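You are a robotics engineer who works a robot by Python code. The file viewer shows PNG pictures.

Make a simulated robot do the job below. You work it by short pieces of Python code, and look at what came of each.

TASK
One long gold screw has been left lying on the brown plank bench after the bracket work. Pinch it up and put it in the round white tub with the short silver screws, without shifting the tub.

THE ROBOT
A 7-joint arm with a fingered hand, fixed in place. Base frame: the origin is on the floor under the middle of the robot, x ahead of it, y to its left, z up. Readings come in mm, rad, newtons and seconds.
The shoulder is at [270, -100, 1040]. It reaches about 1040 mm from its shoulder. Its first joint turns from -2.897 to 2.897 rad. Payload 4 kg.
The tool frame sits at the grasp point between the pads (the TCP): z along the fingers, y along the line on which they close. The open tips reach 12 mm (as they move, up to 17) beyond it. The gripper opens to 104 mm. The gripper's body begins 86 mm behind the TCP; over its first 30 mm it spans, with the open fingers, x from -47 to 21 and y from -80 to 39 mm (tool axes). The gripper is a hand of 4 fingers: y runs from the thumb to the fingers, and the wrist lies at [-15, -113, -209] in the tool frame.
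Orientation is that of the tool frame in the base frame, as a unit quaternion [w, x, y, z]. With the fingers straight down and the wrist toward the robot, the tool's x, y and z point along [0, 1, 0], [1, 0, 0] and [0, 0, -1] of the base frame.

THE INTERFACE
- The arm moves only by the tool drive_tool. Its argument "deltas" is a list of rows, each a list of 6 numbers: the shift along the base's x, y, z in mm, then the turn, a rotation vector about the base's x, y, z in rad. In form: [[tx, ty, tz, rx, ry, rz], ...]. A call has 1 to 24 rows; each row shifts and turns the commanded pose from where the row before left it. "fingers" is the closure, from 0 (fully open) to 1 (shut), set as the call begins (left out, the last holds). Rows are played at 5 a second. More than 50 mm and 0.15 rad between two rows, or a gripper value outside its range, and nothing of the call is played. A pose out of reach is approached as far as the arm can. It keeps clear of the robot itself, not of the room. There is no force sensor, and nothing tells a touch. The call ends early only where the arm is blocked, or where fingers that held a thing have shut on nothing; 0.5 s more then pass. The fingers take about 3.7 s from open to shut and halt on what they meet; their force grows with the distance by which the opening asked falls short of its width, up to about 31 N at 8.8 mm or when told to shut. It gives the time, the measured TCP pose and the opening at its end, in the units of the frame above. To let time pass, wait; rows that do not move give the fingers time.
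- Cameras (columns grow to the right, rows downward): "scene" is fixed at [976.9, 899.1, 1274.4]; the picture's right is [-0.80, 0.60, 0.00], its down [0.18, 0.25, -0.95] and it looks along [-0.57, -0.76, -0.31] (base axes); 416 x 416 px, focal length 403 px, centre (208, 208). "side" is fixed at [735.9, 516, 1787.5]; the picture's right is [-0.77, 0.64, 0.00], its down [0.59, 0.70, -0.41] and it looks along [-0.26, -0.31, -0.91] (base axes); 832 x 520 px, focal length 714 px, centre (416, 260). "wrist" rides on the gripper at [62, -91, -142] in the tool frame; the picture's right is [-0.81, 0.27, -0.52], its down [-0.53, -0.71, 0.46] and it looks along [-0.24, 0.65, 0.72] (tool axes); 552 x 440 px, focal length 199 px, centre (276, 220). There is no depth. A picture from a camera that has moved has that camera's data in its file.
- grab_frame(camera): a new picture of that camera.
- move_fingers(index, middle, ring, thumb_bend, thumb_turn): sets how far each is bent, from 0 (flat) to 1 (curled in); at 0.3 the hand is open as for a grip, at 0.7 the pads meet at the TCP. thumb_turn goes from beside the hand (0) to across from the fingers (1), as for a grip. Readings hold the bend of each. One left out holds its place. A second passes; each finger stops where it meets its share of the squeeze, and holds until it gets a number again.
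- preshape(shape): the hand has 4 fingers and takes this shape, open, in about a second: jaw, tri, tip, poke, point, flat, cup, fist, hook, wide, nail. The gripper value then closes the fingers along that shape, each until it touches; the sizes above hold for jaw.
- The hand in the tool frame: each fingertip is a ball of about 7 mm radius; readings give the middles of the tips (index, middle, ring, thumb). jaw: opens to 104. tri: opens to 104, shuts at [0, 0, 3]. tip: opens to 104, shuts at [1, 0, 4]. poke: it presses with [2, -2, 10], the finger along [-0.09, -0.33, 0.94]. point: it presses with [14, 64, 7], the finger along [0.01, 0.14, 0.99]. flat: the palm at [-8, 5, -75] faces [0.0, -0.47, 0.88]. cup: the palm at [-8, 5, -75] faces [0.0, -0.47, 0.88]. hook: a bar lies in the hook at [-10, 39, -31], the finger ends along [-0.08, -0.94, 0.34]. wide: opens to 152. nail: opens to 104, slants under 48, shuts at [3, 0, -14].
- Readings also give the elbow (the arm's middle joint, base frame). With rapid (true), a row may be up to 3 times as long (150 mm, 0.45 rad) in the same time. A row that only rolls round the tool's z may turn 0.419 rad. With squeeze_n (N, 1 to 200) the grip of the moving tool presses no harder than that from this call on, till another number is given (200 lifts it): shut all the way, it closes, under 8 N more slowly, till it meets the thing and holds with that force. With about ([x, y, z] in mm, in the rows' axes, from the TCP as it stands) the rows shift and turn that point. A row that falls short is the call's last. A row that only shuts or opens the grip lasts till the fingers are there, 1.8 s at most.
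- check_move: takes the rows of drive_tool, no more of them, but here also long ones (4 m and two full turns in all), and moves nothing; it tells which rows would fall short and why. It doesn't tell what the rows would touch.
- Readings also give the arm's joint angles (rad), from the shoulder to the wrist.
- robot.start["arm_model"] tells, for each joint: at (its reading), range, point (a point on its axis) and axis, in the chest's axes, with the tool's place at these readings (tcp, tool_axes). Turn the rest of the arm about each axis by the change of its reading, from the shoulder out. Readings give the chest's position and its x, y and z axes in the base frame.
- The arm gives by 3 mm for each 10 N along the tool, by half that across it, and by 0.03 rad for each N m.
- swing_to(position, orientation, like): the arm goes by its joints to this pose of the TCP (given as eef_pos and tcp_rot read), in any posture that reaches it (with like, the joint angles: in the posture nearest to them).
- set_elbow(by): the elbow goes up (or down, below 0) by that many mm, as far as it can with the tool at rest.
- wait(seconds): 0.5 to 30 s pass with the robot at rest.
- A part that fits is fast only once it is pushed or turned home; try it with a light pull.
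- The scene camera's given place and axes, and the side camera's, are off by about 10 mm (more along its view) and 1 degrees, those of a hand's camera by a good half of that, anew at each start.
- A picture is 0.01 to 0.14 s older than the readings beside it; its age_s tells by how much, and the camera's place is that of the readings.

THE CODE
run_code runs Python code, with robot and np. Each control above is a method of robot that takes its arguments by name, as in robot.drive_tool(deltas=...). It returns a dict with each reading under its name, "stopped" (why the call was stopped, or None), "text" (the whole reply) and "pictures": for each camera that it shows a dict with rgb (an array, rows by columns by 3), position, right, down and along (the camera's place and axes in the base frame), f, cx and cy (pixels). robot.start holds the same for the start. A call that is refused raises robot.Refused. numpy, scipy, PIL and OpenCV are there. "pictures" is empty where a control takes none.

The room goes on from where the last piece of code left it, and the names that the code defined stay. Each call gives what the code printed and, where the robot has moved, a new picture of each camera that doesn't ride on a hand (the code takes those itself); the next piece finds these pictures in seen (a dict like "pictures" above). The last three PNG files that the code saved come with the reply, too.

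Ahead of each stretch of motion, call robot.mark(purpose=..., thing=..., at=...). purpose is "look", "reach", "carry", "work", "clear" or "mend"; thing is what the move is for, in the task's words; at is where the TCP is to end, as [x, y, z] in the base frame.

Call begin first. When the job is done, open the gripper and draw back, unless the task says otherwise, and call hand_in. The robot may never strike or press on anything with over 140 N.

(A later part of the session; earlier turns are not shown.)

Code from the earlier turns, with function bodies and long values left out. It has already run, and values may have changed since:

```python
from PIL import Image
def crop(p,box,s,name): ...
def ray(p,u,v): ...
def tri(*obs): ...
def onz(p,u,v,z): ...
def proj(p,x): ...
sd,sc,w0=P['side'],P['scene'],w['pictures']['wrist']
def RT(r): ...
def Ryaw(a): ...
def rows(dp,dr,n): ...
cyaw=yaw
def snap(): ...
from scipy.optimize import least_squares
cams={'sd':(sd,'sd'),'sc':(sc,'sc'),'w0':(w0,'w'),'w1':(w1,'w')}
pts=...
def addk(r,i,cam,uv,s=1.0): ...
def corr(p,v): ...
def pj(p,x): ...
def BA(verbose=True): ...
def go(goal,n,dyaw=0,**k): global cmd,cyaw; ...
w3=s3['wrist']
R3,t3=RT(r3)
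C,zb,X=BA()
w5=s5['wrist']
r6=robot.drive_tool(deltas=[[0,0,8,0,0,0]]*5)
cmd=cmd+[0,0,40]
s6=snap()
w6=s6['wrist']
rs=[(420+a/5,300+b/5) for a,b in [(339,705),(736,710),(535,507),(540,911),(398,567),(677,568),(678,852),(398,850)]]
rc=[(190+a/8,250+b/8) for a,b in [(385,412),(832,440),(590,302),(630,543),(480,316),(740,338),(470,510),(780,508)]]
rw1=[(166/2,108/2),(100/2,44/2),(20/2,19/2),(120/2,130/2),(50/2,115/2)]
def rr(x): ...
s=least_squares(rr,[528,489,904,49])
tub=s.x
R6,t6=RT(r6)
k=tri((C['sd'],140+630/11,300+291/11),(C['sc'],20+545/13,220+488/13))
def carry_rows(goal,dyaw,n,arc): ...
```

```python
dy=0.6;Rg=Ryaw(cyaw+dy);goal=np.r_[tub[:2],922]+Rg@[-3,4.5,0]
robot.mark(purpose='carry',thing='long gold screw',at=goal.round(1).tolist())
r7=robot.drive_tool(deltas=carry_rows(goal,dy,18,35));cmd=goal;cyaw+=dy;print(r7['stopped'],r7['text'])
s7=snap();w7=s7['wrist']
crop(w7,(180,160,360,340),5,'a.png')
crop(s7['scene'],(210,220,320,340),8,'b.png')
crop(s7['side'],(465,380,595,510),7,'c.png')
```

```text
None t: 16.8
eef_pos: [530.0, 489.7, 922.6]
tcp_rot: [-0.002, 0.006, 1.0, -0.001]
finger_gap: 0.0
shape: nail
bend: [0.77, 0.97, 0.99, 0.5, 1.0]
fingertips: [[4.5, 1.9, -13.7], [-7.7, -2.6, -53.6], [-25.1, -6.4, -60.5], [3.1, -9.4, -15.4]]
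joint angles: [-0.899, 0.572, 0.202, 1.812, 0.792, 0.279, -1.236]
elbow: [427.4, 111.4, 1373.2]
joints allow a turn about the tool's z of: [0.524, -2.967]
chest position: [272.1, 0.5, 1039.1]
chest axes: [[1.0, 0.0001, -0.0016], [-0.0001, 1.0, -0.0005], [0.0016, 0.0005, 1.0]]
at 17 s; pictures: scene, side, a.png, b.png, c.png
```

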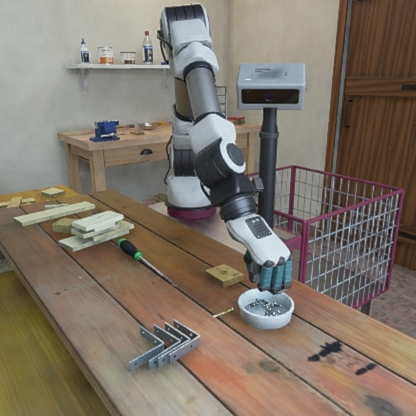

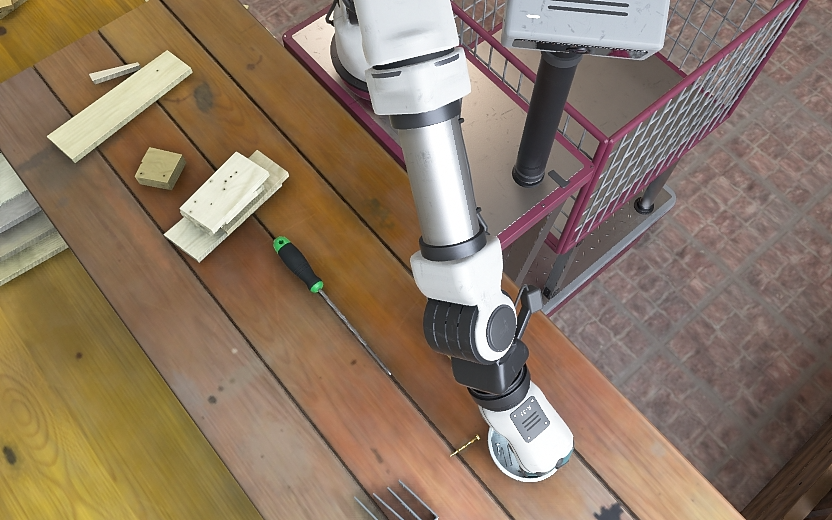

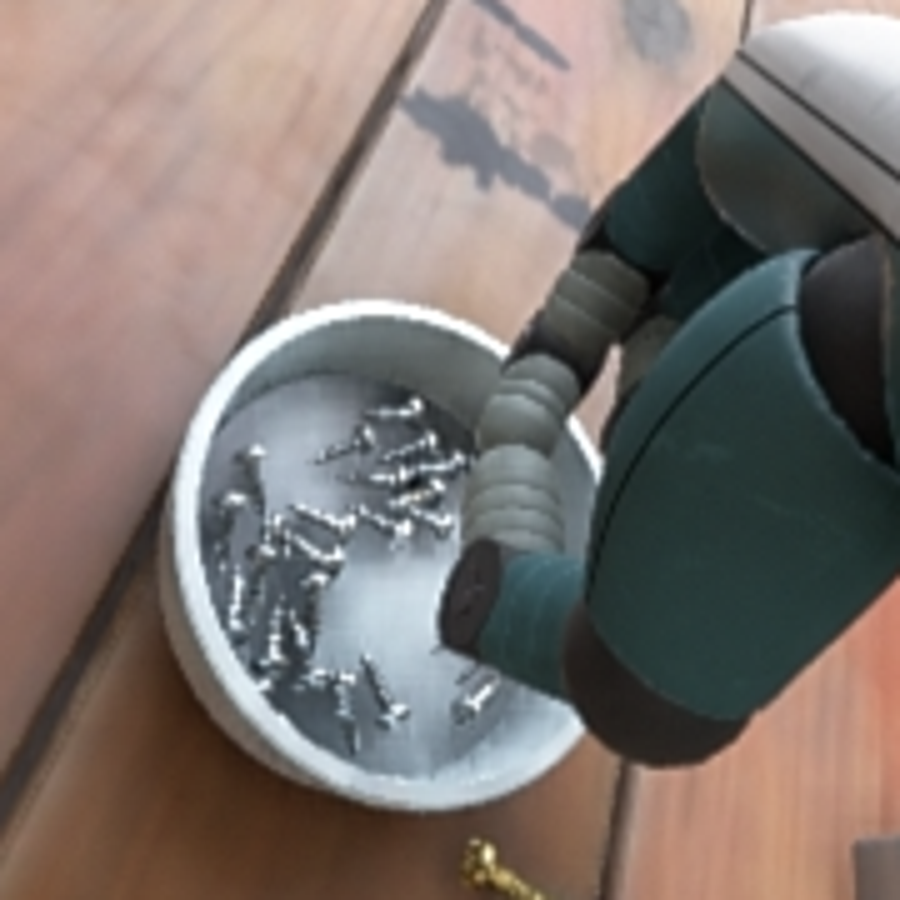

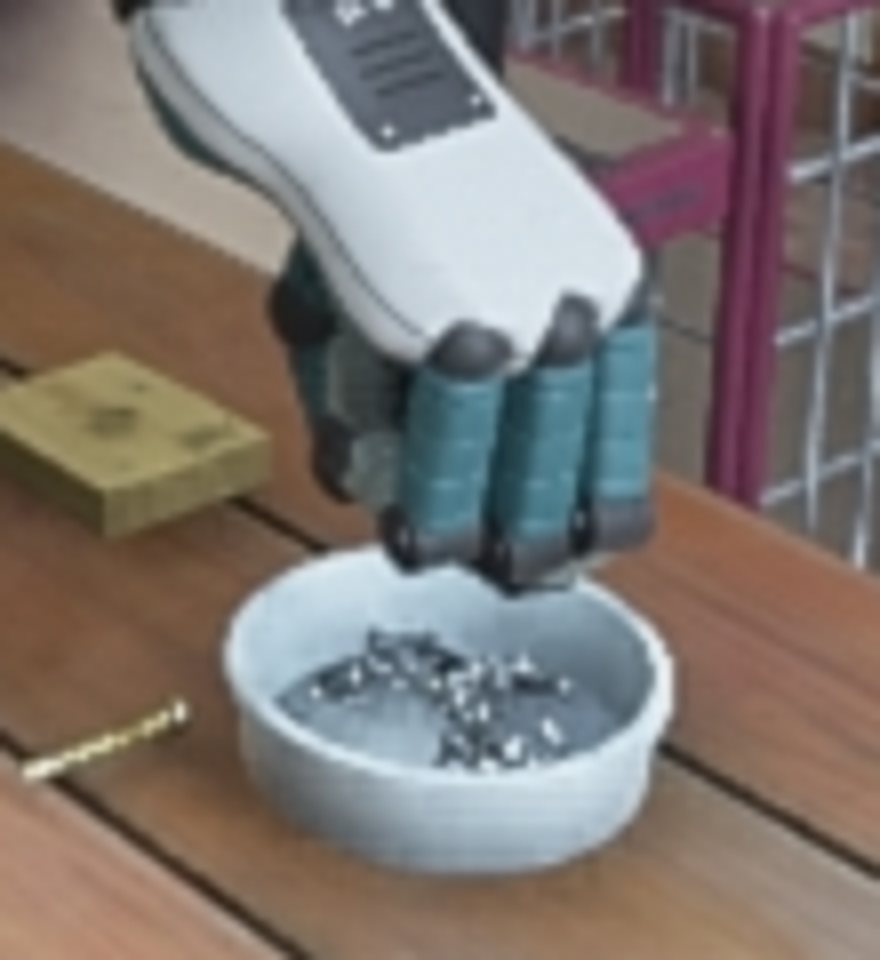

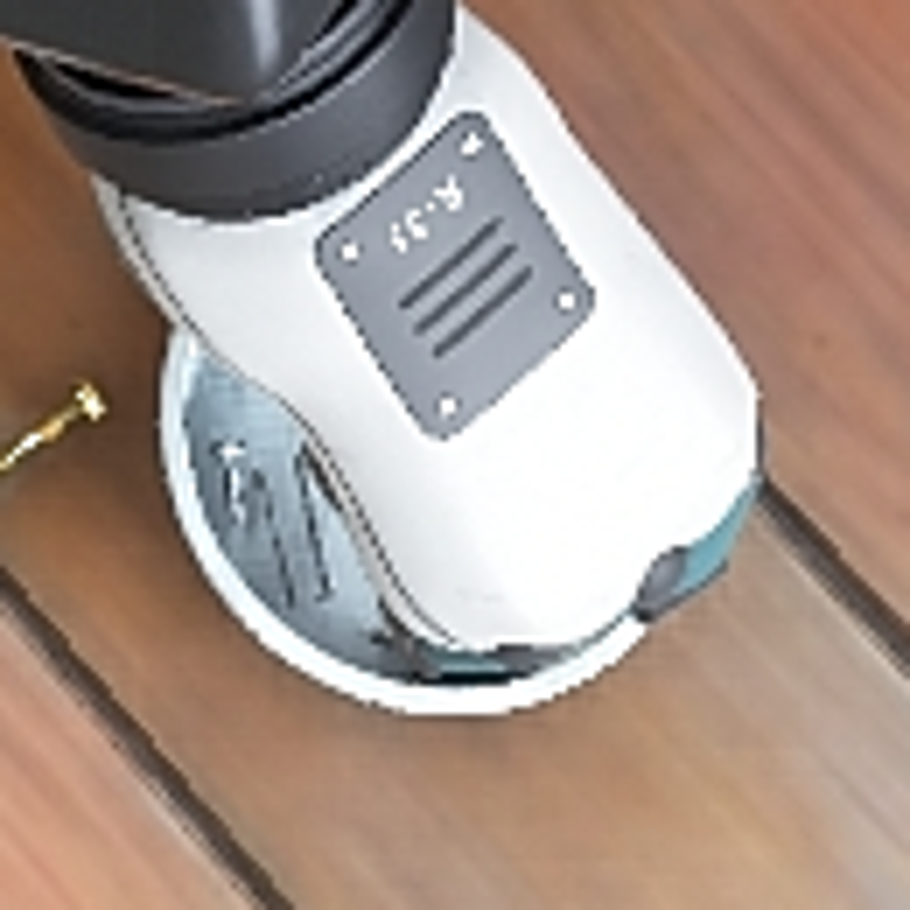

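```python
crop(s7['side'],(435,415,505,475),13,'a.png')
crop(s7['scene'],(200,295,250,330),18,'b.png')
crop(w7,(250,300,340,380),11,'c.png')
print(tri((C['sd'],465+92/7,380+400/7),(C['sc'],210+183/8,220+711/8)))
print(onz(C['sd'],450,456,882),onz(C['sc'],212.5,316.8,882))
```

```text
(array([566.9, 443.5, 884.4]), [0.3, 0.3])
[608.7 437.7 882. ] [608.3 438.1 882. ]
at 17 s; pictures: a.png, b.png, c.png
```

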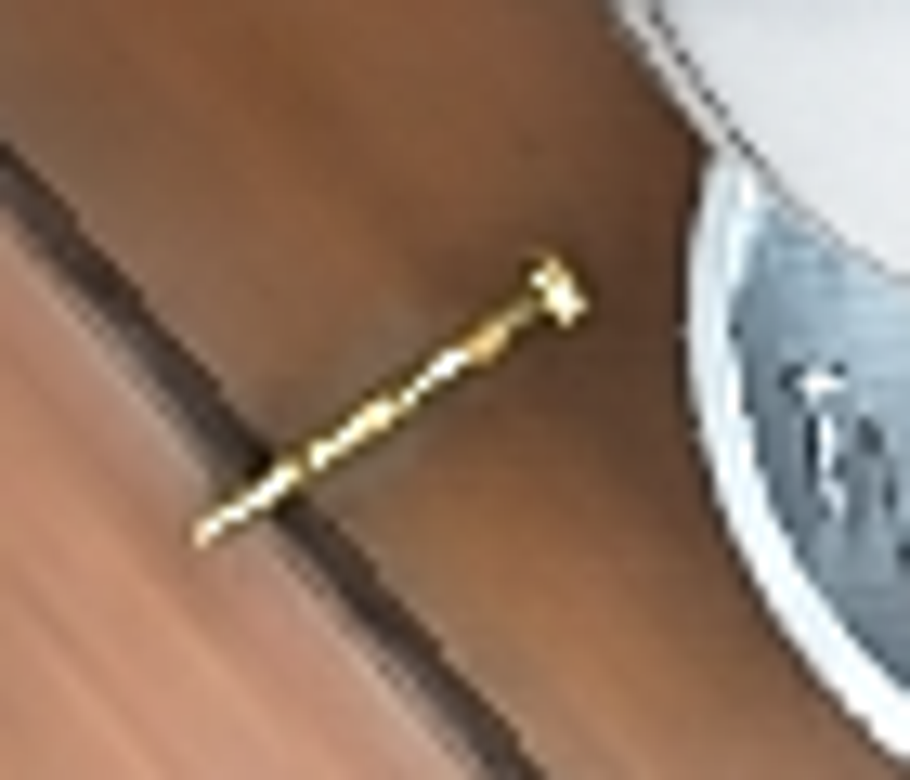

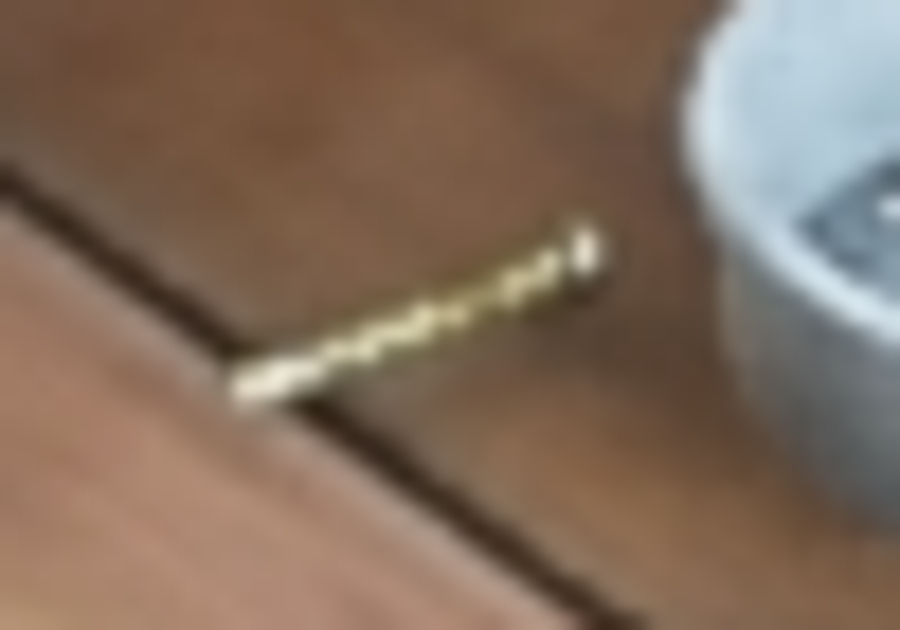

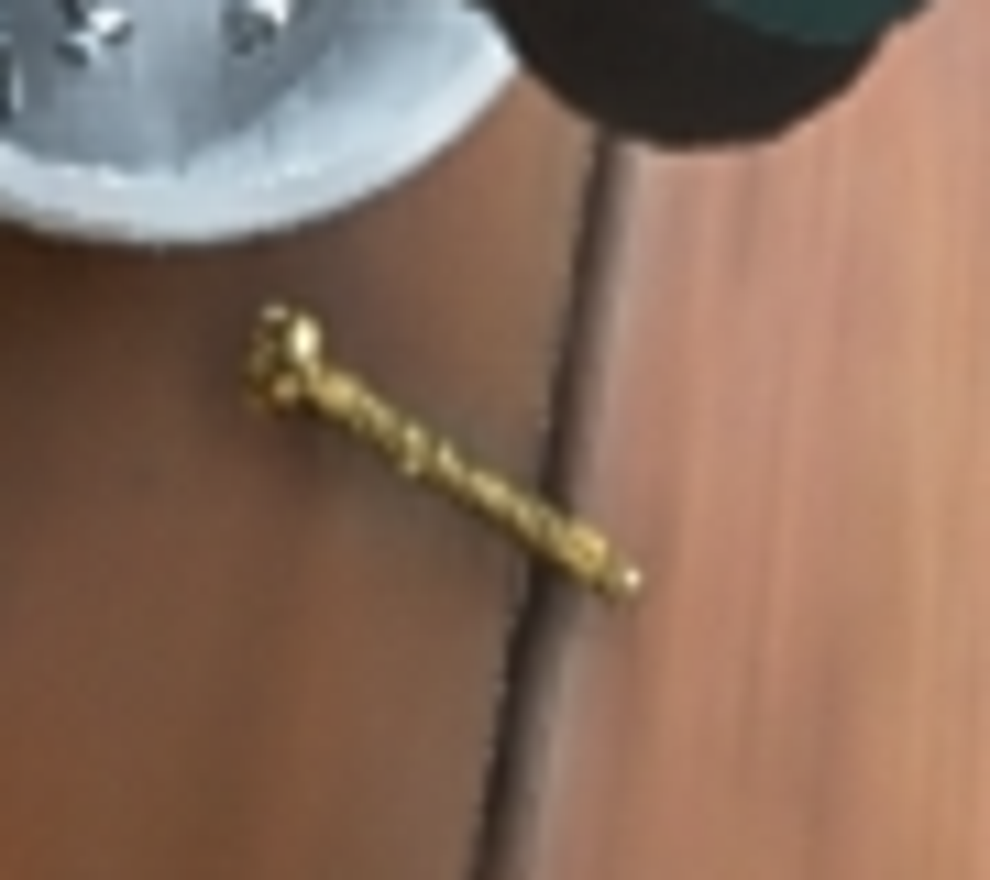

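```python
cams['w7']=(w7,'w')
pts['head2']=(None,{'sd':(435+558/13,415+291/13),'sc':(200+583/18,295+255/18),'w7':(250+284/11,300+359/11)})
pts['tip2']=(None,{'sd':(435+193/13,415+540/13),'sc':(200+226/18,295+396/18),'w7':(250+641/11,300+588/11)})
C,zb,X=BA()
rw7=[(180+a/5,160+b/5) for a,b in [(370,298),(172,520),(430,811),(250,339),(500,341),(575,745),(195,420),(600,460)]]
def rr(x):
    o=[]
    for c,L in(('sd',rs),('sc',rc),('w7',rw7)):
        for uv in L:
            oo,d=ray(C[c],*uv);p=oo+d*(x[2]-oo[2])/d[2];o.append(np.hypot(*(p[:2]-x[:2]))-x[3])
    return o
s=least_squares(rr,[528,489,904,49]);print(s.x.round(1),s.fun.round(1));tub=s.x
d=X['tip2']-X['head2'];print(np.degrees(np.arctan2(d[1],d[0]))+90,np.linalg.norm(d))
R7,t7=RT(r7);print(R7.T@(w7['position']-t7),cmd,t7,np.degrees(cyaw))
# tub unchanged?
a=np.array(sd['rgb'])[395:490,480:575];b=np.array(s7['side']['rgb'])[395:490,480:575]
Image.fromarray(np.hstack([a,b])).resize((190*6,95*6),Image.BICUBIC).save('a.png')
```

```text
cost 15.055114735263473 z 879.7494722331609 +- 0.7915176890630151
[[  5.326   4.516  -1.036   0.01   -0.      0.001]
 [  7.17   -0.153 -16.04   -0.005   0.01    0.009]
 [ -2.32   -0.419  -0.828  -0.002   0.008   0.006]]
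head [792.1  86.6 884.2] [0.7 0.8 1.2] {'sd': [-0.1, -0.2], 'sc': [-0.1, 0.1], 'w1': [-0.1, -0.1]}
tip [756.6 111.4 881.5] [0.6 0.6 0.9] {'sd': [-0.3, 0.0], 'sc': [0.6, -0.0], 'w1': [-0.3, -0.2], 'w2': [0.2, -0.1], 'w3': [0.0, 0.2]}
white [735.9 152.3 879.7] [0.5 0.6 0.8] {'sd': [0.0, -0.1], 'sc': [-0.0, -0.0], 'w1': [0.2, -0.2], 'w2': [-0.0, -0.0], 'w3': [-0.1, 0.1]}
big [794.6 188.3 879.8] [0.6 0.7 0.8] {'sd': [0.1, 0.1], 'sc': [-0.1, -0.0], 'w1': [0.1, 0.2], 'w2': [-0.2, 0.1], 'w3': [0.0, -0.1]}
small [778.1 183.3 879.8] [0.6 0.7 0.8] {'sd': [0.2, 0.1], 'sc': [-0.0, -0.1], 'w1': [0.1, 0.1], 'w2': [-0.1, 0.1], 'w3': [0.1, 0.0]}
third [761.2 184.1 879.7] [0.6 0.7 0.8] {'sd': [0.1, -0.0], 'sc': [-0.2, 0.0], 'w1': [0.3, 0.4], 'w2': [-0.2, -0.3]}
sdtip [599.5 311.3 882.5] [0.7 0.8 1.2] {'sd': [-0.1, -0.5], 'sc': [0.2, 0.5], 'w1': [0.2, -0.3]}
b1 [475.4 309.9 893.6] [1.2 1.1 1.9] {'sd': [-0.3, 0.0], 'sc': [0.4, -0.0]}
b2 [525.8 307.8 892.6] [1.  1.  1.8] {'sd': [0.0, -0.0], 'sc': [-0.0, 0.0]}
b3 [526.5 368.1 893.7] [0.8 0.8 1.2] {'sd': [-0.0, 0.1], 'sc': [0.2, -0.2], 'w1': [0.0, 0.1]}
b4 [473.7 370.4 892.9] [1.1 1.  1.8] {'sd': [0.0, -0.0], 'sc': [-0.0, 0.0]}
patch [584.7 440.8 879.7] [0.9 0.8 0.9] {'sd': [-0.1, 0.0], 'sc': [0.2, -0.1]}
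ink [554.8 613.3 879.8] [1.6 1.1 0.9] {'w0': [-0.1, 0.0], 'sc': [-0.0, 0.0]}
ink2 [503.1 675.  879.7] [1.6 1.1 0.9] {'w0': [-0.1, -0.0], 'sc': [-0.1, -0.0]}
head2 [567.1 443.2 883.7] [0.7 0.7 1.1] {'sd': [-0.1, -0.0], 'sc': [0.0, 0.0], 'w7': [0.0, -0.0]}
tip2 [608.7 438.6 881.8] [0.7 0.7 1.1] {'sd': [0.5, 0.1], 'sc': [-0.1, 0.1], 'w7': [0.1, 0.3]}
[('sd', [-0.6, 0.3]), ('sd', [0.7, 0.2]), ('sc', [-0.6, -0.4]), ('sc', [-0.1, 0.6]), ('sc', [-0.2, 0.2]), ('sc', [0.3, 0.1]), ('w1', [-0.5, -1.9]), ('w1', [-0.3, 1.0]), ('w0', [0.2, 0.5]), ('sc', [-0.7, -0.6]), ('sc', [-0.3, -0.1]), ('sd', [0.3, -0.2]), ('sd', [0.3, 0.2]), ('sc', [-0.4, -0.2]), ('sc', [-0.5, -0.2]), ('sd', [-0.2, -0.5]), ('sd', [0.1, 0.7])]
[528.1 487.1 905.1  48.3] [-0.3  0.1  0.3 -0.  -1.9  1.4 -1.4  0.9  0.3 -0.7  0.9  0.5  0.8 -1.
  1.4 -0.9  0.6 -0.1 -0.6  0.7  0.3 -0.7 -0.3 -0.2]
83.64173363090367 41.84305472479306
[  61.50458551  -89.52740248 -142.97496343] [532.13009792 491.92213584 922.        ] [530.  489.7 922.6] 89.37746770784939
at 17 s; pictures: a.png
```

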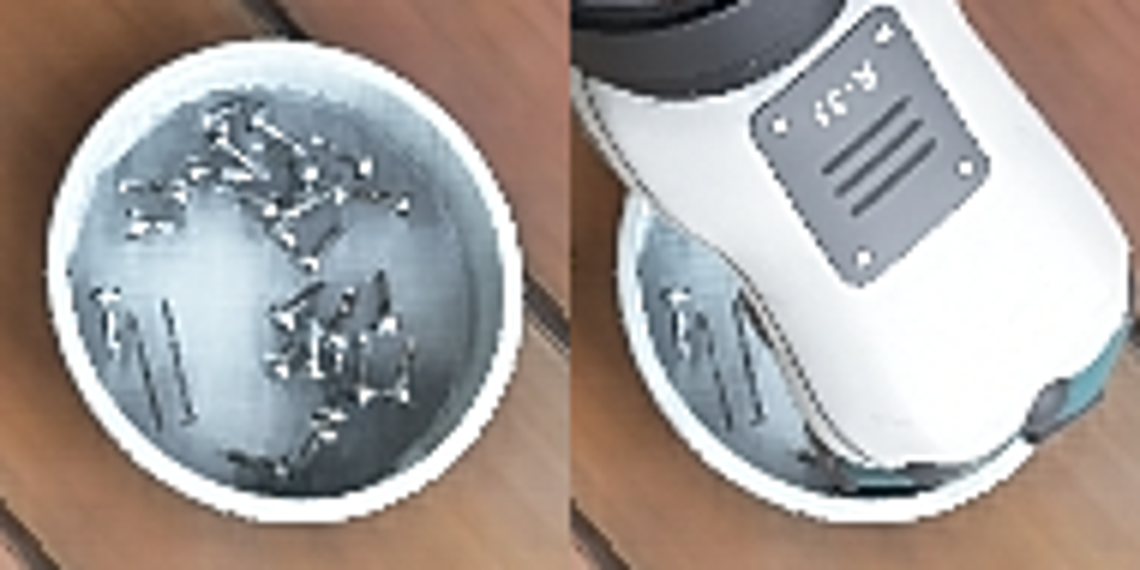

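```python
dy=np.radians(82)-cyaw
goal=np.array([591,443,897.])
rw=carry_rows(goal,dy,6,10)
ck=robot.check_move(deltas=rw+[[0,0,-32,0,0,0]])['text'];print(ck)
if 'every row' in ck:
    robot.mark(purpose='mend',thing='long gold screw',at=[590,442,871])
    r8=robot.drive_tool(deltas=rw,fingers=0.85);cmd=goal;cyaw+=dy;print(r8['stopped'],r8['text'])
    s8=snap();w8=s8['wrist']
    crop(w8,(180,150,330,300),6,'a.png')
    crop(s8['scene'],(180,250,300,340),8,'b.png')
    crop(s8['side'],(420,390,550,510),7,'c.png')
```

```text
every row is in reach
fingertips at the last pose, as now bent (base frame): [[585.0, 445.0, 881.0], [596.0, 438.0, 921.0], [613.0, 433.0, 928.0], [585.0, 433.0, 882.0]]
None t: 18.4
eef_pos: [588.6, 441.9, 900.7]
tcp_rot: [-0.003, 0.071, 0.997, 0.003]
finger_gap: 15.6
shape: nail
bend: [0.73, 0.93, 0.95, 0.5, 1.0]
fingertips: [[3.4, 14.7, -13.8], [-7.6, -3.7, -47.1], [-24.7, -6.7, -56.1], [2.8, -15.2, -15.1]]
joint angles: [-0.689, 0.59, 0.318, 1.885, 0.864, 0.182, -1.337]
elbow: [466.9, 79.4, 1370.1]
joints allow a turn about the tool's z of: [0.524, -3.142]
chest position: [272.2, 0.3, 1039.1]
chest axes: [[1.0, 0.0001, -0.0017], [-0.0001, 1.0, -0.0003], [0.0017, 0.0003, 1.0]]
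at 18 s; pictures: scene, side, a.png, b.png, c.png
```

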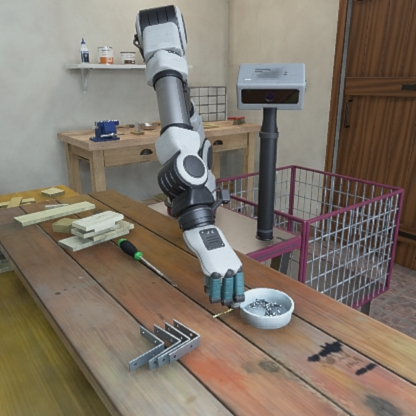

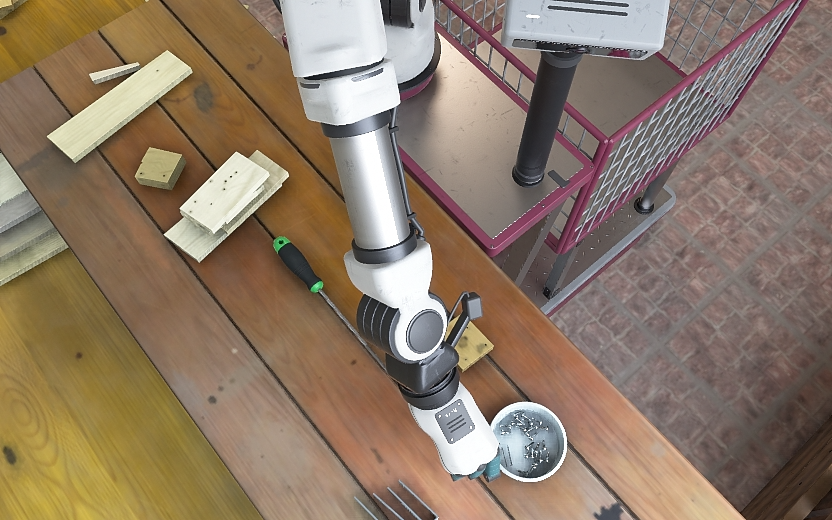

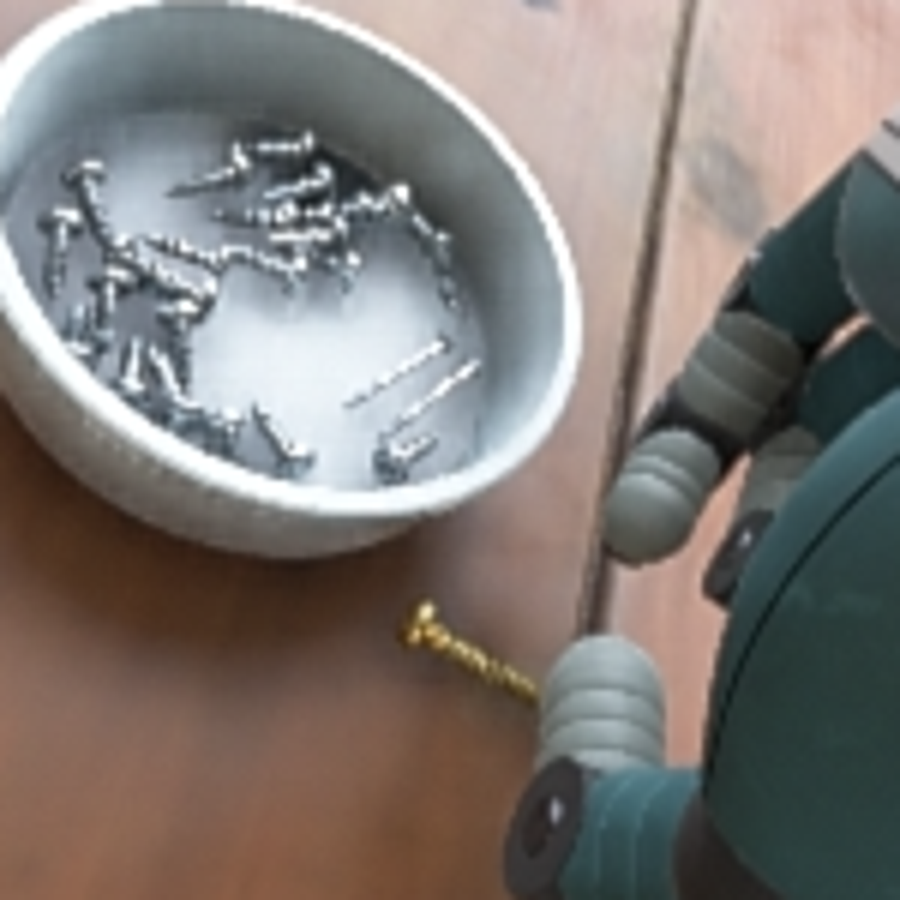

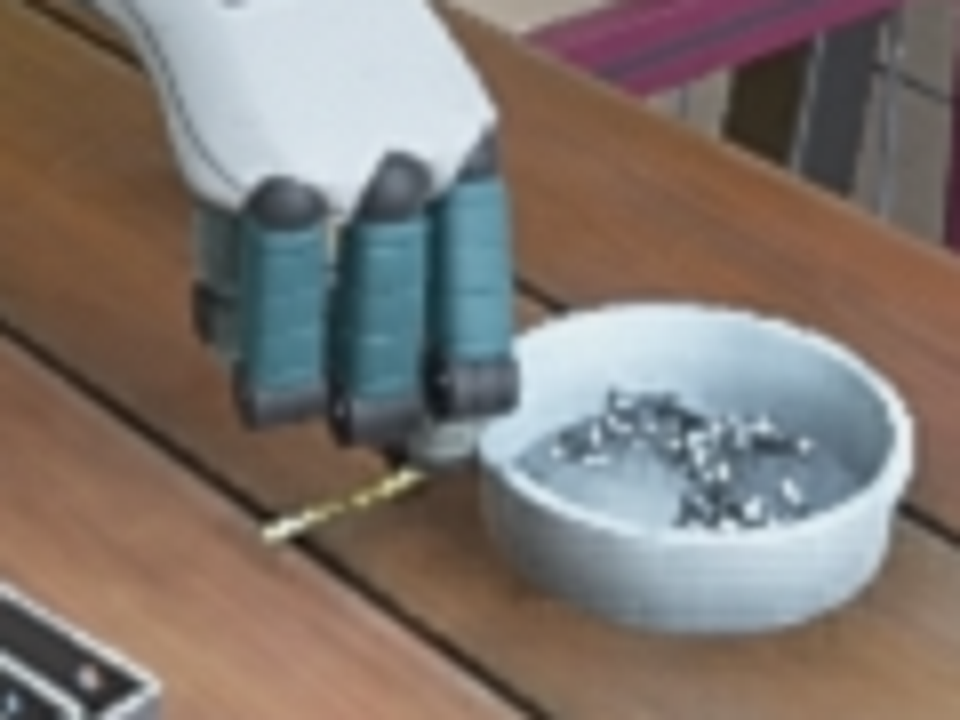

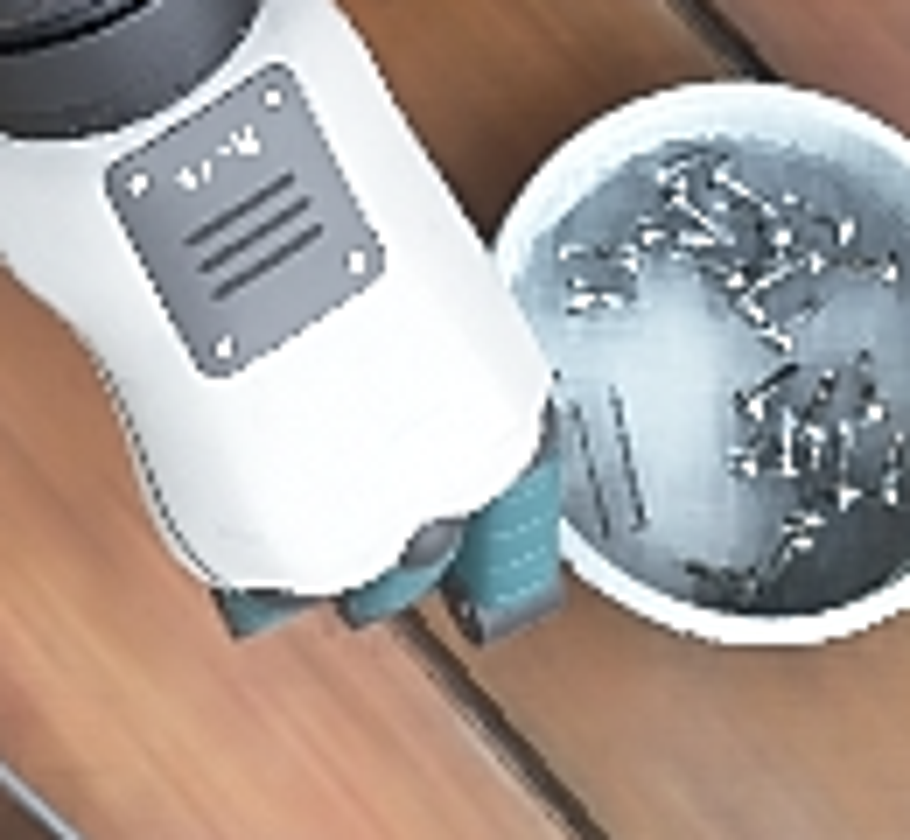

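```python
cams['w8']=(w8,'w')
pts['head2'][1]['w8']=(180+419/6,150+625/6)
import io,contextlib
with contextlib.redirect_stdout(io.StringIO()): C,zb,X=BA()
R8,t8=RT(r8)
print(zb,X['head2'],X['tip2'],R8.T@(X['head2']-t8),R8.T@(X['tip2']-t8),R8.T@(tub[:3]-t8),R8.T@(w8['position']-t8))
print(w3['position'],w5['position'],w8['position'])
k=tri((C['sd'],420+566/7,390+598/7),(C['sc'],180+520/8,250+385/8));print(k,R8.T@(k[0]-t8),np.hypot(*(k[0][:2]-tub[:2]))-tub[3])
```

```text
879.8375374056637 [567.38364305 443.1803276  883.75357602] [608.82450988 438.55020795 881.85384109] [21.07458498 -1.83372676 17.07201338] [-20.61555614  -0.55443434  18.71152212] [66.32961992 36.18432935 -3.76137828] [  61.5137364   -91.10925102 -144.61733856]
[ 676.6   57.7 1016.1] [ 675.7   57.7 1014.9] [ 515.6  359.5 1045.2]
(array([586.7, 496.6, 938.5]), [0.6, 0.6]) [  9.87357697  54.08795157 -37.4372271 ] 11.077154171050495
at 18 s; pictures: none, as the robot has not moved
```

```python
robot.mark(purpose='mend',thing='long gold screw',at=[590,443,872])
r9=go([590.7,443.3,868.7],4)
s9=snap();w9=s9['wrist'];print(w9['position'])
crop(w9,(220,170,320,290),9,'a.png')
crop(s9['scene'],(180,260,300,350),8,'b.png')
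```

```text
None t: 19.5
eef_pos: [588.5, 443.9, 873.5]
tcp_rot: [-0.003, 0.071, 0.997, 0.003]
finger_gap: 16.5
shape: nail
bend: [0.73, 0.93, 0.95, 0.5, 1.0]
fingertips: [[3.0, 15.2, -13.9], [-7.6, -3.7, -47.1], [-24.7, -6.7, -56.1], [2.8, -15.2, -15.1]]
joint angles: [-0.618, 0.656, 0.414, 1.892, 0.871, 0.103, -1.395]
elbow: [495.4, 79.6, 1352.6]
joints allow a turn about the tool's z of: [1.745, -3.142]
chest position: [272.1, 0.2, 1039.1]
chest axes: [[1.0, 0.0, -0.0015], [0.0, 1.0, -0.0002], [0.0015, 0.0002, 1.0]]
[ 515.6  360.8 1015.4]
at 20 s; pictures: scene, side, a.png, b.png
```

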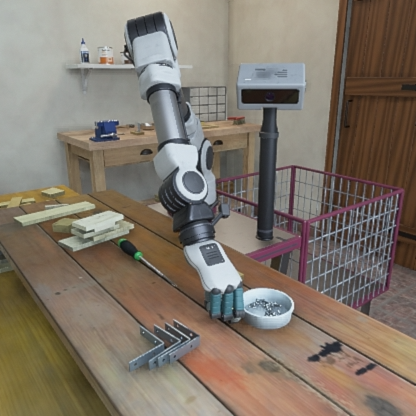

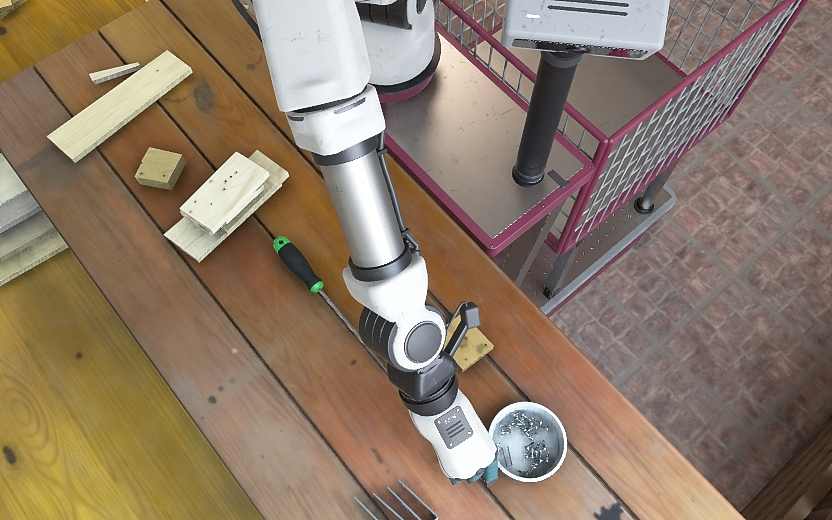

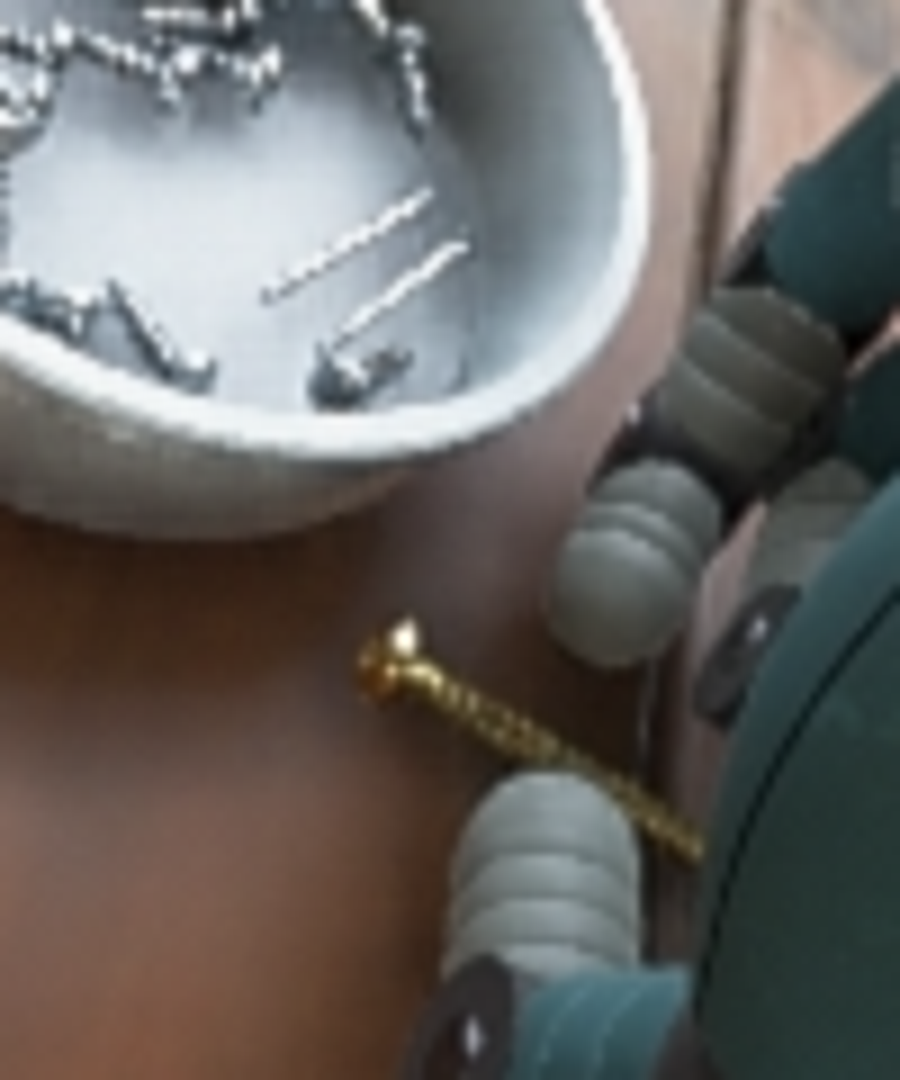

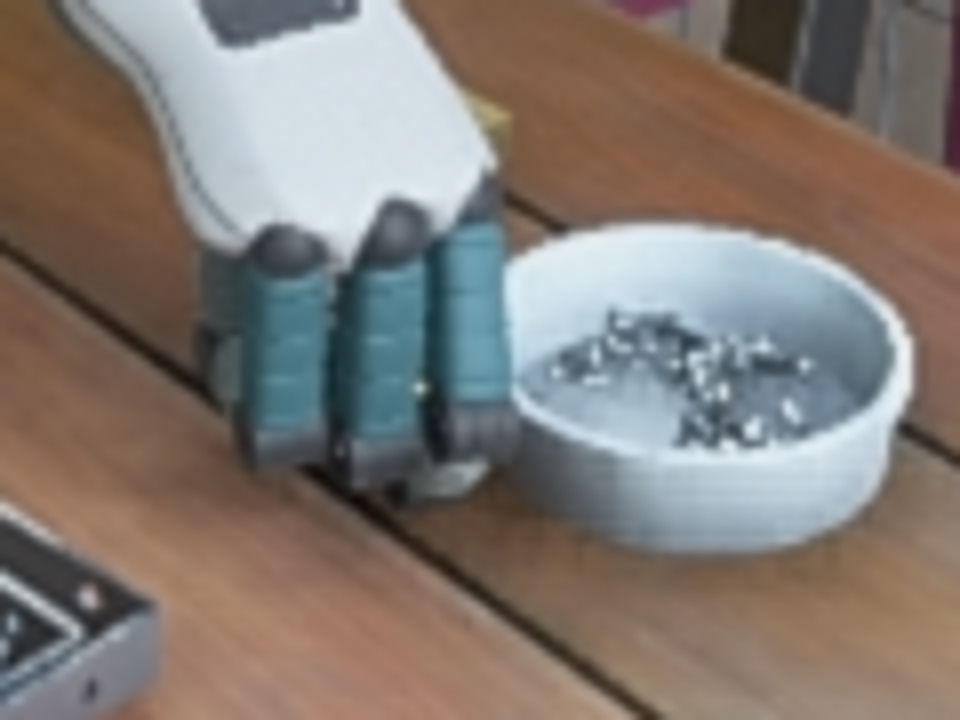

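```python
robot.mark(purpose='mend',thing='long gold screw',at=[590.7,443.3,908.7])
r10=go(cmd,1,fingers=1.0,squeeze_n=5)
w10=robot.grab_frame(camera='wrist')['pictures']['wrist']
r11=robot.drive_tool(deltas=[[0,0,8,0,0,0]]*5);cmd=cmd+[0,0,40];print(r11['stopped'],r11['text'])
w11=robot.grab_frame(camera='wrist')['pictures']['wrist']
crop(w10,(220,170,320,290),8,'a.png')
crop(w11,(220,170,320,290),8,'b.png')
crop(robot.grab_frame(camera='scene')['pictures']['scene'],(180,250,300,340),8,'c.png')
```

```text
None t: 21.2
eef_pos: [588.8, 443.7, 873.0]
tcp_rot: [-0.003, 0.071, 0.997, 0.003]
finger_gap: 2.1
shape: nail
bend: [0.77, 0.96, 0.98, 0.5, 1.0]
fingertips: [[4.7, 3.3, -15.5], [-8.4, -3.4, -52.1], [-25.3, -6.7, -59.5], [3.2, -11.5, -16.7]]
joint angles: [-0.618, 0.658, 0.414, 1.892, 0.871, 0.103, -1.395]
elbow: [495.5, 79.5, 1352.2]
joints allow a turn about the tool's z of: [1.745, -3.142]
chest position: [272.1, 0.2, 1039.1]
chest axes: [[1.0, 0.0, -0.0016], [0.0, 1.0, -0.0002], [0.0016, 0.0002, 1.0]]
None t: 22.6
eef_pos: [586.7, 442.4, 910.1]
tcp_rot: [-0.003, 0.07, 0.998, 0.002]
finger_gap: 0.2
shape: nail
bend: [0.76, 0.99, 1.0, 1.0, 1.0]
fingertips: [[4.0, 3.7, -14.3], [-8.4, -1.5, -56.4], [-25.7, -4.9, -64.1], [2.9, -10.0, -15.9]]
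joint angles: [-0.742, 0.564, 0.25, 1.881, 0.913, 0.222, -1.363]
elbow: [454.9, 85.3, 1376.6]
joints allow a turn about the tool's z of: [0.524, -3.142]
chest position: [272.2, 0.3, 1039.1]
chest axes: [[1.0, 0.0, -0.0016], [0.0, 1.0, -0.0003], [0.0016, 0.0003, 1.0]]
at 23 s; pictures: scene, side, a.png, b.png, c.png
```

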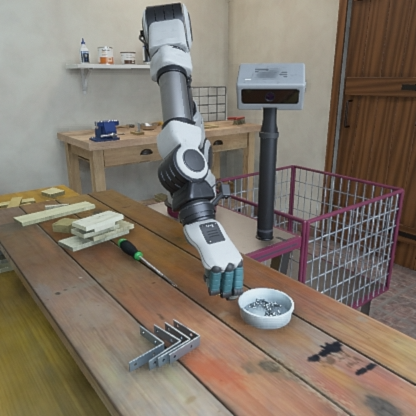

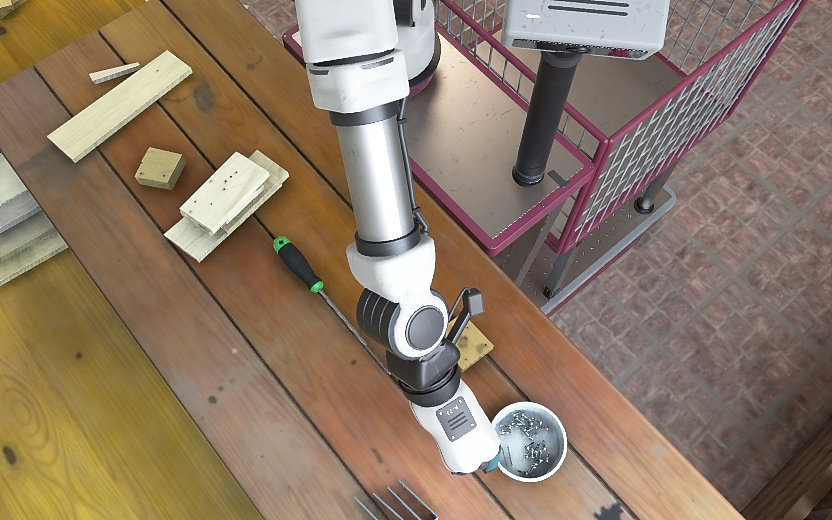

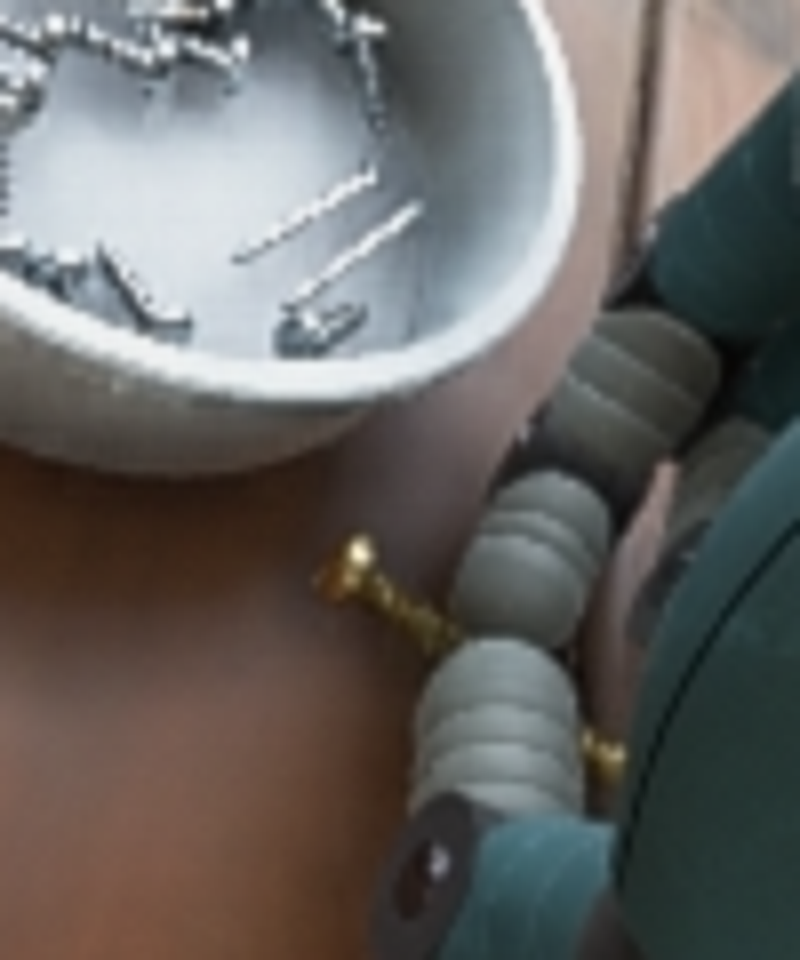

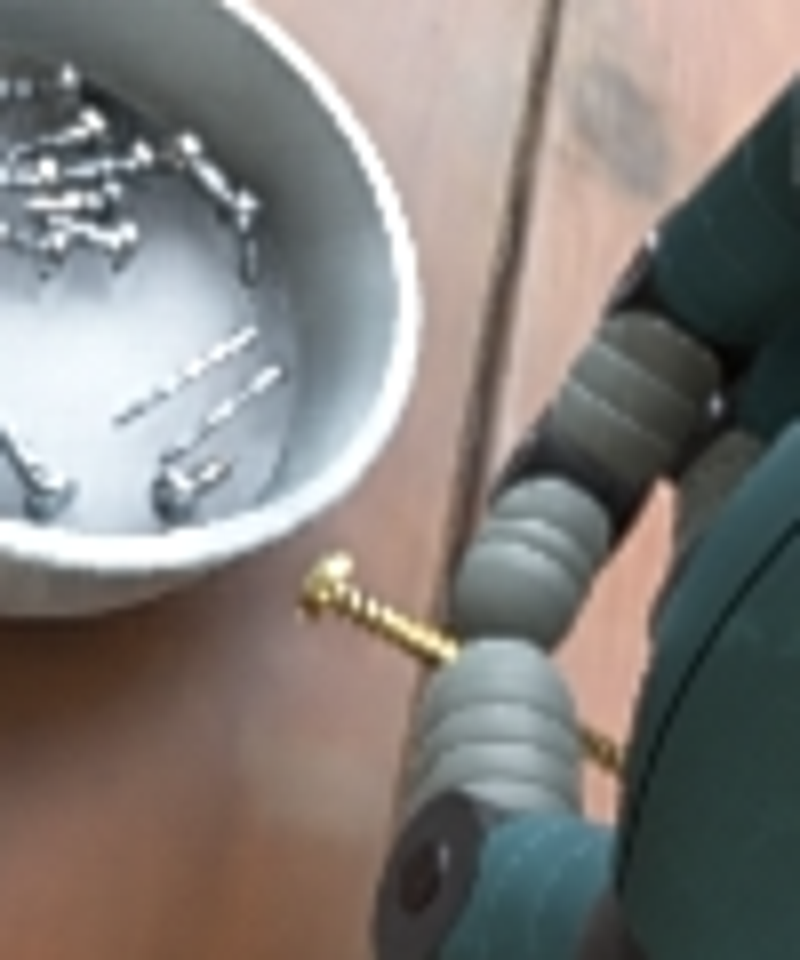

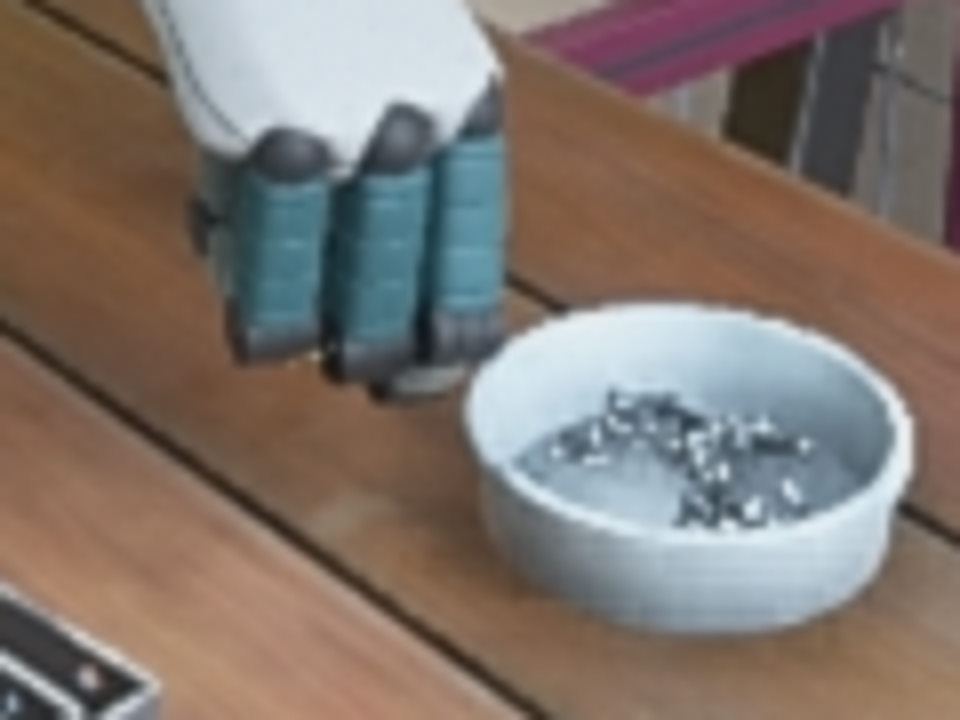

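```python
g1=np.array([531.5,492.5,906.])
rw=carry_rows(g1,0,6,7)+[[0,0,-9,0,0,0],[0,0,-6.5,0,0,0]]
ck=robot.check_move(deltas=rw)['text'];print(ck)
if 'every row' in ck:
    robot.mark(purpose='carry',thing='long gold screw',at=[531.5,492.5,890.5])
    r12=robot.drive_tool(deltas=rw);cmd=g1+[0,0,-15.5];print(r12['stopped'],r12['text'])
    s12=snap();w12=s12['wrist']
    crop(w12,(180,150,370,340),5,'a.png')
    crop(s12['scene'],(210,240,320,340),8,'b.png')
    R12,t12=RT(r12);print(R12.T@(tub[:3]-t12))
```

```text
every row is in reach
fingertips at the last pose, as now bent (base frame): [[525.0, 496.0, 907.0], [537.0, 488.0, 949.0], [553.0, 483.0, 957.0], [524.0, 482.0, 909.0]]
None t: 24.6
eef_pos: [528.8, 492.0, 893.5]
tcp_rot: [-0.003, 0.071, 0.997, 0.002]
finger_gap: 0.2
shape: nail
bend: [0.77, 1.0, 1.0, 0.5, 1.0]
fingertips: [[5.2, 2.8, -14.3], [-8.0, -1.9, -58.1], [-25.7, -4.9, -64.1], [3.6, -11.2, -15.9]]
joint angles: [-0.902, 0.607, 0.229, 1.857, 0.892, 0.129, -1.234]
elbow: [432.4, 119.5, 1365.4]
joints allow a turn about the tool's z of: [0.349, -3.142]
chest position: [272.2, 0.5, 1039.1]
chest axes: [[1.0, 0.0001, -0.0016], [-0.0001, 1.0, -0.0005], [0.0016, 0.0005, 1.0]]
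[  0.08009288  -4.91722045 -11.60523839]
at 25 s; pictures: scene, side, a.png, b.png
```

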